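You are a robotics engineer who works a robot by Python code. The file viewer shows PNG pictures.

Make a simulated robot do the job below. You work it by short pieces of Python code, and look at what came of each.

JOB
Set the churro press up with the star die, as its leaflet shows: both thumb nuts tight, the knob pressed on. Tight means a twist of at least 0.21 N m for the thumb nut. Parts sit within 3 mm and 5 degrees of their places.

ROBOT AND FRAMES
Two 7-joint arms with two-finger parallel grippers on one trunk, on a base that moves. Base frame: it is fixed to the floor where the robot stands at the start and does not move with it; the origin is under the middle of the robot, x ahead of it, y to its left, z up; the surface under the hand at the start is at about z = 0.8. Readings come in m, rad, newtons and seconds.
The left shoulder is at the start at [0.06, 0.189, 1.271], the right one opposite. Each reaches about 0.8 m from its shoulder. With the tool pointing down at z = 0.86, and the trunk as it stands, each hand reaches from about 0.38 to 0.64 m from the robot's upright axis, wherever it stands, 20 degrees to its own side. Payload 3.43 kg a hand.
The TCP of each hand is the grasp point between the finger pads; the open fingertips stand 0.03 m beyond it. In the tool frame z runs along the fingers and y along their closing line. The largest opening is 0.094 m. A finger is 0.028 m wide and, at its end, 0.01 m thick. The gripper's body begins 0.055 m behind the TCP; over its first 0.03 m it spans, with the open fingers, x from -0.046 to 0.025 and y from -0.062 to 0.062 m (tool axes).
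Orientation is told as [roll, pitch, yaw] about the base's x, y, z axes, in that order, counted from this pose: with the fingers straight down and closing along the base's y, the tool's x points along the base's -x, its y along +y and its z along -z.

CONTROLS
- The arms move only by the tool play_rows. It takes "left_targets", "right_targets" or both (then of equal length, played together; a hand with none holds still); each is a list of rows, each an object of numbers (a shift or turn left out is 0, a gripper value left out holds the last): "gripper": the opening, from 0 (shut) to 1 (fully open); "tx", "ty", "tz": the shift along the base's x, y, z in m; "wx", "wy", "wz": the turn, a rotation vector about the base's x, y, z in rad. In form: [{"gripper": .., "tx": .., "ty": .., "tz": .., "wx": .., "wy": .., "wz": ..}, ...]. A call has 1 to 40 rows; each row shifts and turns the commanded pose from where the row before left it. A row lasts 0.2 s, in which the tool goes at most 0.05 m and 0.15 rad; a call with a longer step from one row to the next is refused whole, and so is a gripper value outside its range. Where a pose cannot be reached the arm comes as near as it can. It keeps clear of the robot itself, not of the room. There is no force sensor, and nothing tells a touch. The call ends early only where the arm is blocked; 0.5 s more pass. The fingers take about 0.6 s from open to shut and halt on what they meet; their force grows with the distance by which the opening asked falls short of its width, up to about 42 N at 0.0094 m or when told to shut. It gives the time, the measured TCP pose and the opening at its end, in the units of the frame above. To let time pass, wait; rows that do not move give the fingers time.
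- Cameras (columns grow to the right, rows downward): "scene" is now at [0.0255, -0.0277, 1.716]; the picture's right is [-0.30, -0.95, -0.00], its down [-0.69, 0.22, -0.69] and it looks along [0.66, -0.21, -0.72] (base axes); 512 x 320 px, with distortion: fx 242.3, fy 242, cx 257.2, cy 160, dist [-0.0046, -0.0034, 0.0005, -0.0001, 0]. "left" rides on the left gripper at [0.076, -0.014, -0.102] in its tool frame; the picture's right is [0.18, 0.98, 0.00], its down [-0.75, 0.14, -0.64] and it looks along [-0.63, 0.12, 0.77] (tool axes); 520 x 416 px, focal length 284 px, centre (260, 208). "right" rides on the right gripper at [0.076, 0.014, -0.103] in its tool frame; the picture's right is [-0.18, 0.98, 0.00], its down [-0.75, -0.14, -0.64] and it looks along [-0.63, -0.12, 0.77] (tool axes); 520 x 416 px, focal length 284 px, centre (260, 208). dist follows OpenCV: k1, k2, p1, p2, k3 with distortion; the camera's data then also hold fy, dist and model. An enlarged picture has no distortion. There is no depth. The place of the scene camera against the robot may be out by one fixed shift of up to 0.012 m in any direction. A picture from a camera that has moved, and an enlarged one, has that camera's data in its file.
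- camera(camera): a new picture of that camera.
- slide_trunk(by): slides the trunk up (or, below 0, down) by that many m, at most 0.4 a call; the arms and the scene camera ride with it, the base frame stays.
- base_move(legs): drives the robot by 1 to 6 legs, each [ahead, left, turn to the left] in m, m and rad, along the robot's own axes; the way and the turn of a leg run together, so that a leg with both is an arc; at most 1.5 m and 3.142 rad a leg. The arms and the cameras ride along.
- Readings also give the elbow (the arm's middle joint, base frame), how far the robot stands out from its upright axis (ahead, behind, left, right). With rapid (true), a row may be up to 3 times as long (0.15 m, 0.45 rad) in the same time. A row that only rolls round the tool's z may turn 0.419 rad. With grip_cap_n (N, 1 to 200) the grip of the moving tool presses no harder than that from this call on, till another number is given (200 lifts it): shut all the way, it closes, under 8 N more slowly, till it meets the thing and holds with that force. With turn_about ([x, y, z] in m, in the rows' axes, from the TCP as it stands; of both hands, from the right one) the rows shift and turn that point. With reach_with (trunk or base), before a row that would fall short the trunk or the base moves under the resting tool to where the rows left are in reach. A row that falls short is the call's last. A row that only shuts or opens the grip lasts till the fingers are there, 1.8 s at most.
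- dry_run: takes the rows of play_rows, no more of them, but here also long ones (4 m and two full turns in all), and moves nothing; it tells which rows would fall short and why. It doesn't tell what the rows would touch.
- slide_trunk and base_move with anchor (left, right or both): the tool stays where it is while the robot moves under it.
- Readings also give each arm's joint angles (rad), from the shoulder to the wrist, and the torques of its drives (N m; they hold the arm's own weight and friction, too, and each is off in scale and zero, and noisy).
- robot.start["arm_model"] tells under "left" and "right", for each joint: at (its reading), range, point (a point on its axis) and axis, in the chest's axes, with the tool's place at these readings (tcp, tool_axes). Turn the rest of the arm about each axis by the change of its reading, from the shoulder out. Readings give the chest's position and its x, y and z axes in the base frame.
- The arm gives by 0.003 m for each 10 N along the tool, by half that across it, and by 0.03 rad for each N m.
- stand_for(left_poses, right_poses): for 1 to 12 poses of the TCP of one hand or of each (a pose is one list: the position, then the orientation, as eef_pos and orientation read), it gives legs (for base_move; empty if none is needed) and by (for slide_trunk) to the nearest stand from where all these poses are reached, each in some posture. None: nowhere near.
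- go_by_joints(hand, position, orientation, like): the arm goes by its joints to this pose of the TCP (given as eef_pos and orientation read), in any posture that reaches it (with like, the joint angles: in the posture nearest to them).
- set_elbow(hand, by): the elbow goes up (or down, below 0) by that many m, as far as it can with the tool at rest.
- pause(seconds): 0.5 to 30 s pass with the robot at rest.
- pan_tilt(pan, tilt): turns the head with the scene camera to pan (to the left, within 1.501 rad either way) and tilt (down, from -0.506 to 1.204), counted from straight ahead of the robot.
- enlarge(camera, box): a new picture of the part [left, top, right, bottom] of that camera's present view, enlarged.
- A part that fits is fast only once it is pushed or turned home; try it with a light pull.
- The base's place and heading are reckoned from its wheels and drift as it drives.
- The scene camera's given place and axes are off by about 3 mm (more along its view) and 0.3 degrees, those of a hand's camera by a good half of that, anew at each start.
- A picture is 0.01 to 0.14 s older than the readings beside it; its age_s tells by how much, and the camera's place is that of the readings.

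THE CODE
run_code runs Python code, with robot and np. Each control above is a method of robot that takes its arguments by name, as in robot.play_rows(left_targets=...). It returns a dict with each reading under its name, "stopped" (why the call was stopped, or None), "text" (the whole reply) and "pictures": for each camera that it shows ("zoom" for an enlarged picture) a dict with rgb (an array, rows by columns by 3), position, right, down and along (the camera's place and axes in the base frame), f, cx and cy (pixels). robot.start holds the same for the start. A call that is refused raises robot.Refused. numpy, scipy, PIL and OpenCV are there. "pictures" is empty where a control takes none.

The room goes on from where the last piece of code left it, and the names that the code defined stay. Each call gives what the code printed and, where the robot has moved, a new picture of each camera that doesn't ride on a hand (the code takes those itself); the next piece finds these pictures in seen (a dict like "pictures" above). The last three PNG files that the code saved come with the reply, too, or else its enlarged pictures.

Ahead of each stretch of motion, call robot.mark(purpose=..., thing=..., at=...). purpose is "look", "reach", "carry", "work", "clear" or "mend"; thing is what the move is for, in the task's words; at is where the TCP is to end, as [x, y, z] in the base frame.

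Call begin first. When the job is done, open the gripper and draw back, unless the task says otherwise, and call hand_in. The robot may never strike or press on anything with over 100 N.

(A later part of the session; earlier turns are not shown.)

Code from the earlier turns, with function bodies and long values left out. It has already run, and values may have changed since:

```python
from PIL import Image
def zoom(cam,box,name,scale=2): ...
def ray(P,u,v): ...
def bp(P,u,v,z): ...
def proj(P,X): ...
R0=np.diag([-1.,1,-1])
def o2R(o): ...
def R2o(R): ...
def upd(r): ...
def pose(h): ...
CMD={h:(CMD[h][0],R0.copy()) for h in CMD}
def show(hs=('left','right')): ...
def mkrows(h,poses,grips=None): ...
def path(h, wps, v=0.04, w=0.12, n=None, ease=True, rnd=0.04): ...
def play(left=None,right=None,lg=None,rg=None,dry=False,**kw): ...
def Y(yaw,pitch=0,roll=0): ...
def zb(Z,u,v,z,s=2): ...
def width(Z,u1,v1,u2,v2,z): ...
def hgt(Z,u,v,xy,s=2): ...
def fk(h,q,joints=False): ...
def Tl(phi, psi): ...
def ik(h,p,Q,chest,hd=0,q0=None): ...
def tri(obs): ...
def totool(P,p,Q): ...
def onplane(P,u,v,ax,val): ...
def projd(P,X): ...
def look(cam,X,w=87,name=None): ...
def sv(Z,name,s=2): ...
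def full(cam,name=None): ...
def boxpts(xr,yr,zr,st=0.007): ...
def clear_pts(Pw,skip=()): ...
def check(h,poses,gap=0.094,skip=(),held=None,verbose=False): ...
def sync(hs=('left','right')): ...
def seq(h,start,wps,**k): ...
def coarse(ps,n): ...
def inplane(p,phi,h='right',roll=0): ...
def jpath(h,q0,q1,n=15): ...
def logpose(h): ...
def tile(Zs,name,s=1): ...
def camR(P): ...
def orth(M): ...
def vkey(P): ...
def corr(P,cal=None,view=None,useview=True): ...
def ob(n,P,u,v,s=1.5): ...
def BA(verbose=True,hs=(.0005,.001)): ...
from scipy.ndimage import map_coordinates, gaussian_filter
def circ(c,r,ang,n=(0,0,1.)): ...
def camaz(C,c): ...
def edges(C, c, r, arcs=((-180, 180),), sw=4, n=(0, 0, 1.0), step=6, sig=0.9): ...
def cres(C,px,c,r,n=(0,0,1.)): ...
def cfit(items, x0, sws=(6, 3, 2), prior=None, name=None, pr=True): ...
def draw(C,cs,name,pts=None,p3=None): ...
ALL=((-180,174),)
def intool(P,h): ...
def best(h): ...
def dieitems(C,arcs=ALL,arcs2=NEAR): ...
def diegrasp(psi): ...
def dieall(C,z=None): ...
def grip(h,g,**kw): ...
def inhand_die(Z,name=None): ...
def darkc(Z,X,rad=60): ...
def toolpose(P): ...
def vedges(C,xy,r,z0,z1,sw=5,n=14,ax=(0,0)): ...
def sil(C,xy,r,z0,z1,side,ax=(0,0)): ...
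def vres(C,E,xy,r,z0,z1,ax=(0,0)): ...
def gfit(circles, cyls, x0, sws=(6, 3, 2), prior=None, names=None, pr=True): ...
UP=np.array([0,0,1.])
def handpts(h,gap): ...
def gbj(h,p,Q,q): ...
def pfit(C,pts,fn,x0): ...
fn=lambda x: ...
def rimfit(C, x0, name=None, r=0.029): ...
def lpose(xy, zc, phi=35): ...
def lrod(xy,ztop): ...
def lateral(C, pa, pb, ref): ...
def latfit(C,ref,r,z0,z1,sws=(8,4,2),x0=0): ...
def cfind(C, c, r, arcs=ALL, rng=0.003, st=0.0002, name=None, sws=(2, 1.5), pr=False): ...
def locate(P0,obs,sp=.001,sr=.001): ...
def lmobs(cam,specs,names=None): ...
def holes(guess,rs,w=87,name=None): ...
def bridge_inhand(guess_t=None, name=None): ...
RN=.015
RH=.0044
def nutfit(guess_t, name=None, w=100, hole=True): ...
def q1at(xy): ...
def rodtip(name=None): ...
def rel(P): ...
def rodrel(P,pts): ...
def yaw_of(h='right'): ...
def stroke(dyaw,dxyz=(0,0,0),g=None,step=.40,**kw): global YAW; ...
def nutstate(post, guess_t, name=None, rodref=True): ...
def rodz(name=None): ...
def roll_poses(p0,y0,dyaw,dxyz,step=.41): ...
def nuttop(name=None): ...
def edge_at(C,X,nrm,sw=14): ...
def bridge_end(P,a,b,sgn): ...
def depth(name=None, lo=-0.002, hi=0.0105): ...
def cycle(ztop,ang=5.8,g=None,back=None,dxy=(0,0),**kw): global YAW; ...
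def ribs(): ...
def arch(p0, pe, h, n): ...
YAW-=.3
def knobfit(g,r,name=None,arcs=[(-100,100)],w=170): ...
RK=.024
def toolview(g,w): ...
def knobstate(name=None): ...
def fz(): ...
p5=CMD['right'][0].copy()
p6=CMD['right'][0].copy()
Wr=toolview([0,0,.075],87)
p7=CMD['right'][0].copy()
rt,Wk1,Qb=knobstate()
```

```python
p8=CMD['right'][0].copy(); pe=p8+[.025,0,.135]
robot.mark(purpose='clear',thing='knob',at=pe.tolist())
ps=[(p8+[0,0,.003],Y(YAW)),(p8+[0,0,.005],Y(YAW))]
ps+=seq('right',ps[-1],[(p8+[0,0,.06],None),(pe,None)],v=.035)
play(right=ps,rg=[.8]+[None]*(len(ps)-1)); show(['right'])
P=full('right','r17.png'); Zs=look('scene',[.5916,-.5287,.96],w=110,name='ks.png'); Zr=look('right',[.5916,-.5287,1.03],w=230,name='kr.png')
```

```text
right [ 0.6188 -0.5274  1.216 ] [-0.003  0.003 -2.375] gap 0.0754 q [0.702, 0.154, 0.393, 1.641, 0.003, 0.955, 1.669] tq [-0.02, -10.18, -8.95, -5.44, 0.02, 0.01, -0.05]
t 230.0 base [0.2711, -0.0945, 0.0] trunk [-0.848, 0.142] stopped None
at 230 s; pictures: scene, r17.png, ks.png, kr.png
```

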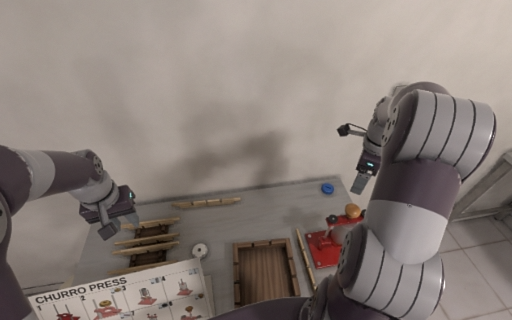

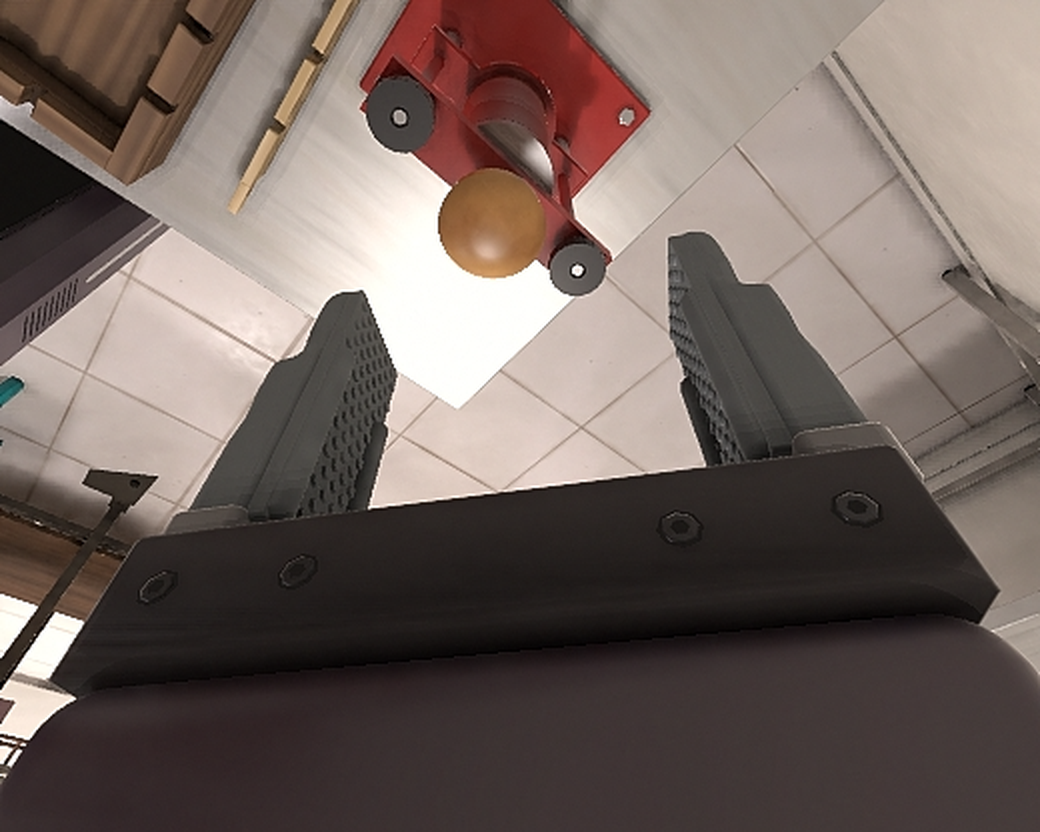

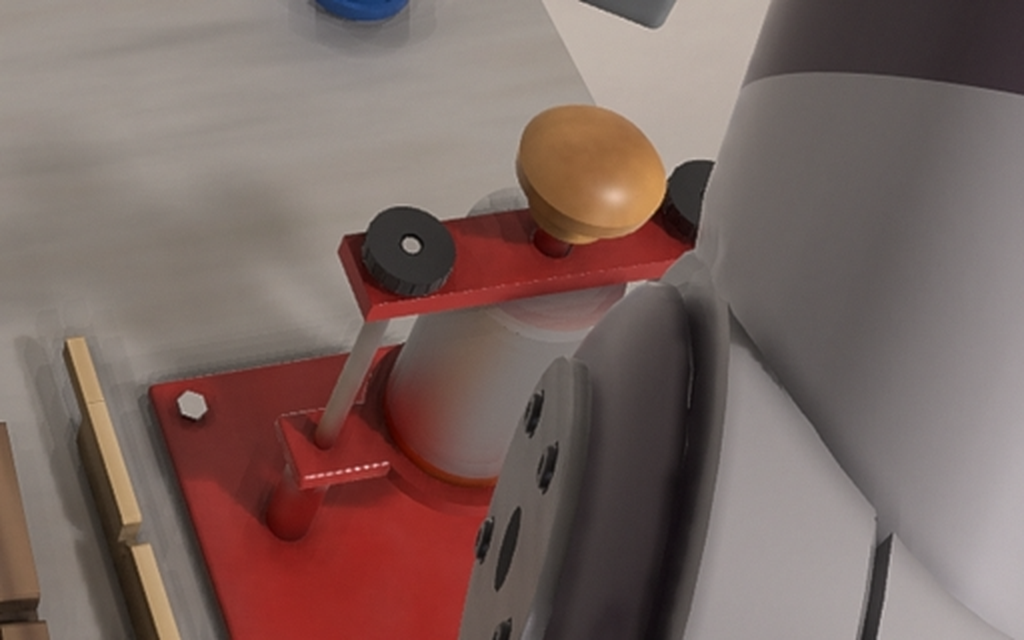

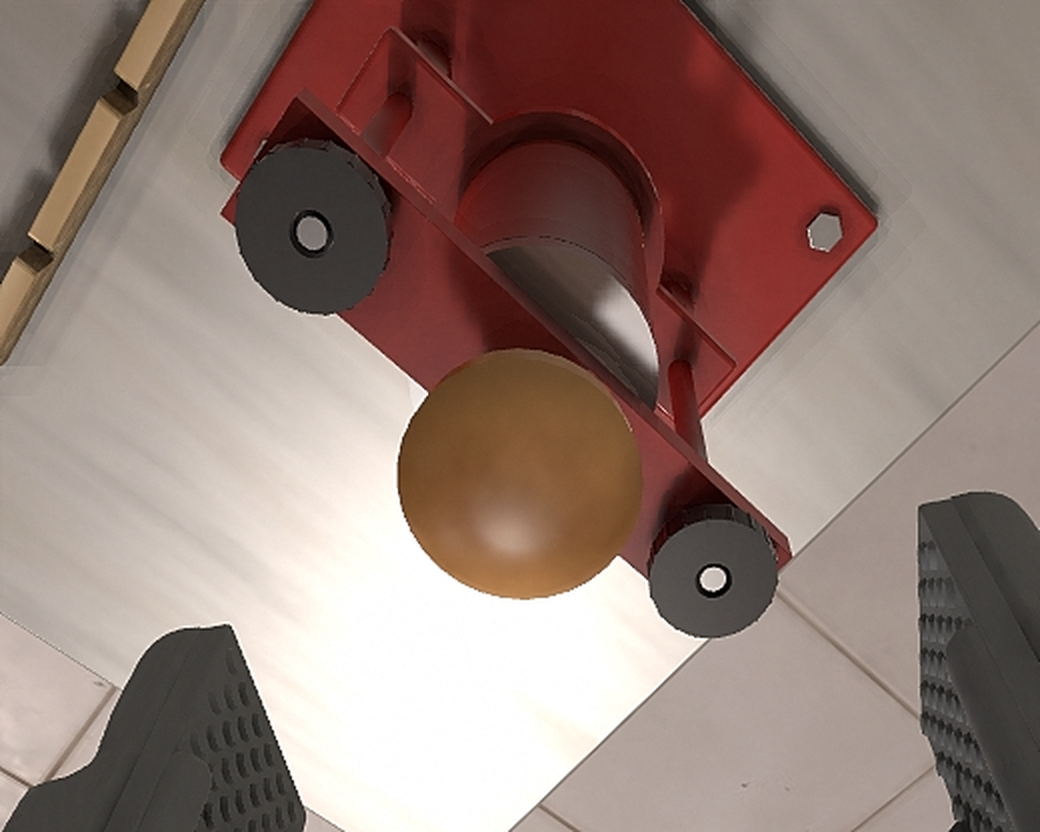

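```python
pb,Qb=best('right'); out={}
for nm,X in(('n1',[.5993,-.4735,1.0365]),('n2',[.5845,-.5845,1.0365])):
    g=Qb.T@(np.array(X)-pb); W=toolview(g,87)
    x=cfind(W,R0@g,RH,rng=.004,sws=(3,2)); y=cfit([(W,lambda y:(y[:3],RN),ALL),(W,lambda y:(y[:3],RH),ALL)],x,pr=False)
    gg=gaussian_filter(W['rgb'].astype(float),(.9,.9,0)).mean(2); a=np.radians(np.arange(140,221,5))+camaz(W,y); ds=np.arange(-.001,.003,.00002); sc=[]
    for dd in ds:
        pi=proj(W,circ(y-dd*UP,.0029,a)); po=proj(W,circ(y-dd*UP,.0031,a))
        sc.append(np.mean(np.abs(map_coordinates(gg,[pi[:,1]-.5,pi[:,0]-.5],order=1)-map_coordinates(gg,[po[:,1]-.5,po[:,0]-.5],order=1))))
    out[nm]=pb+Qb@(R0.T@y); print(nm,out[nm].round(4),'tip depth mm',round(ds[np.argmax(sc)]*1000,2))
g=Qb.T@(np.array([.592,-.529,1.0727])-pb); W=toolview(g,100)
x=cfind(W,R0@g,RK,rng=.004,st=.0004); y=cfit([(W,lambda y:(y[:3],RK),[(-110,110)])],x,pr=False); k=pb+Qb@(R0.T@y)
print('knob rim',k.round(4),'rel. to the middle of the nuts mm',((k-(out['n1']+out['n2'])/2)*1000).round(1))
S0=robot.start['pictures']['scene']['rgb']; S1=full('scene')['rgb']
Image.fromarray(np.vstack([S0,S1])).resize((1024,1280),Image.LANCZOS).save('cmp.png')
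Z=robot.enlarge(camera='scene',box=[20,205,220,319])['pictures']['zoom']; sv(Z,'lf.png')
```

```text
n1 [ 0.5997 -0.474   1.0376] tip depth mm 0.78
n2 [ 0.5848 -0.5851  1.0377] tip depth mm 0.82
knob rim [ 0.592  -0.5291  1.0733] rel. to the middle of the nuts mm [-0.3  0.4 35.7]
at 230 s; pictures: cmp.png, lf.png
```

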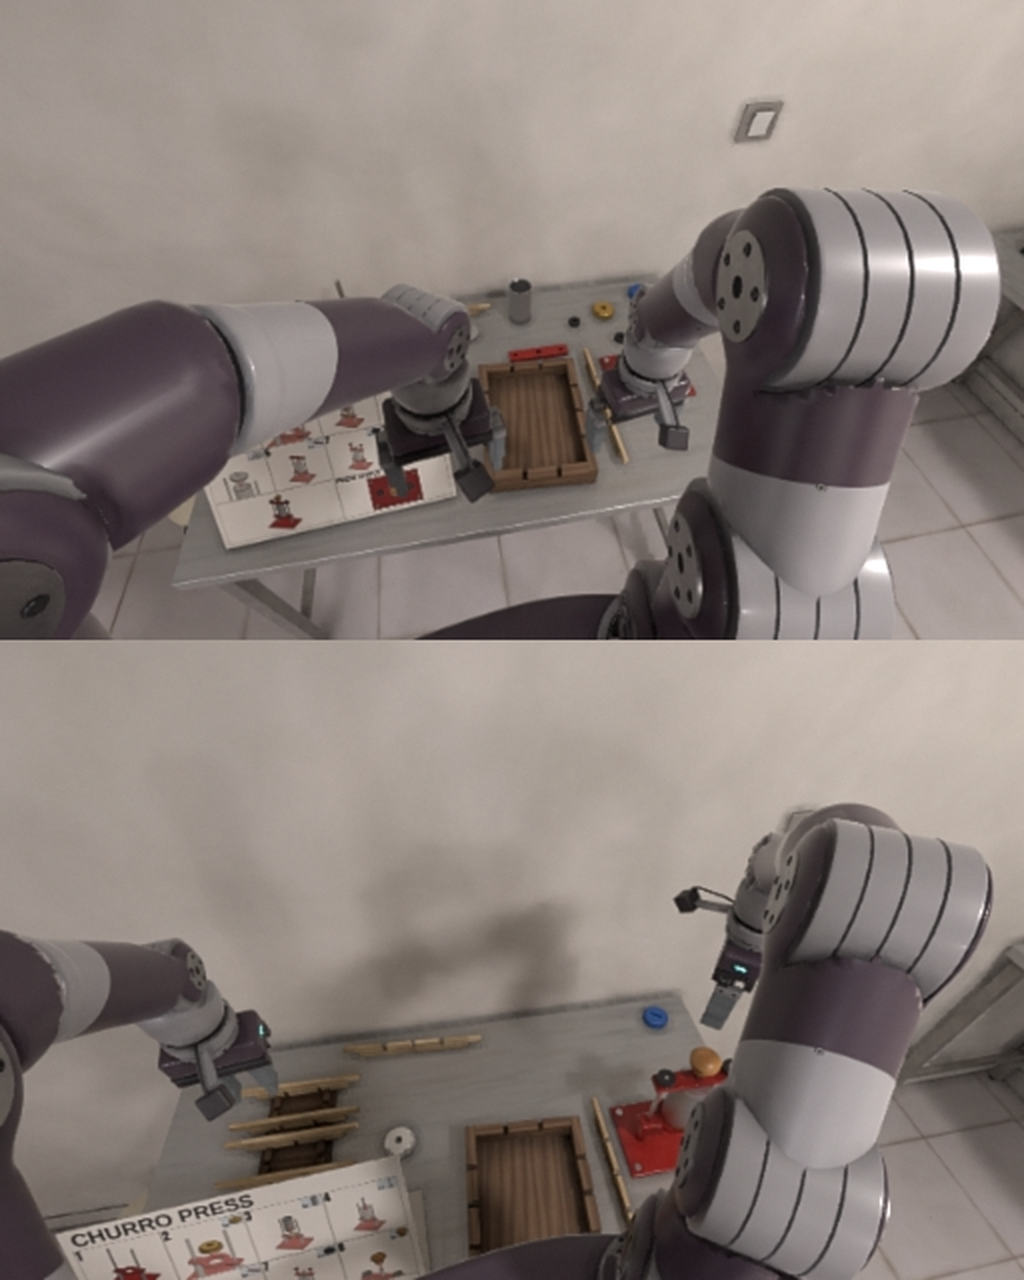

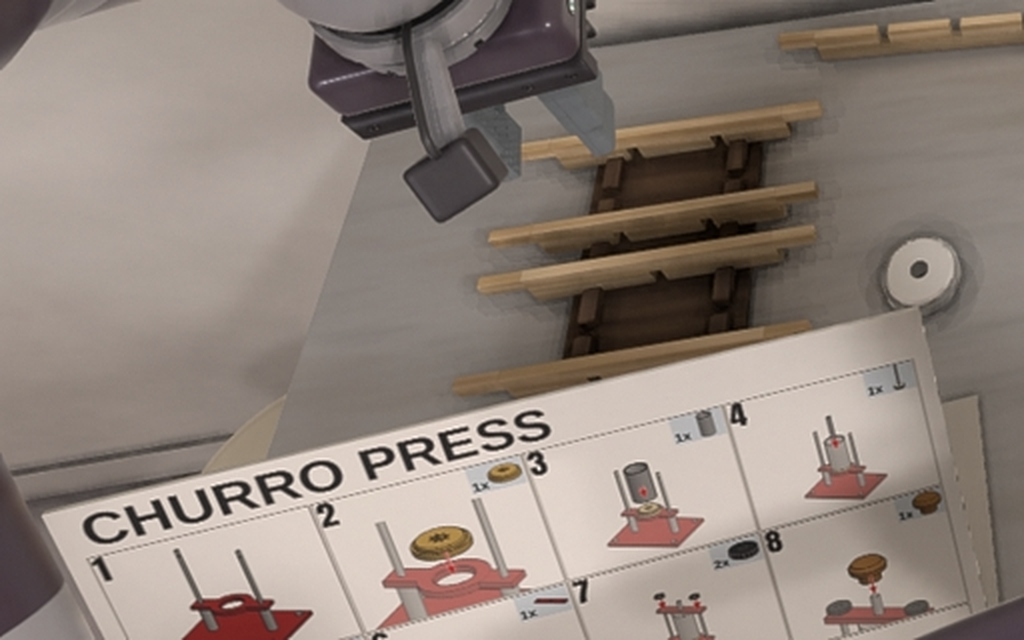

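Request:
hand_in()

```text
Handed in.
```

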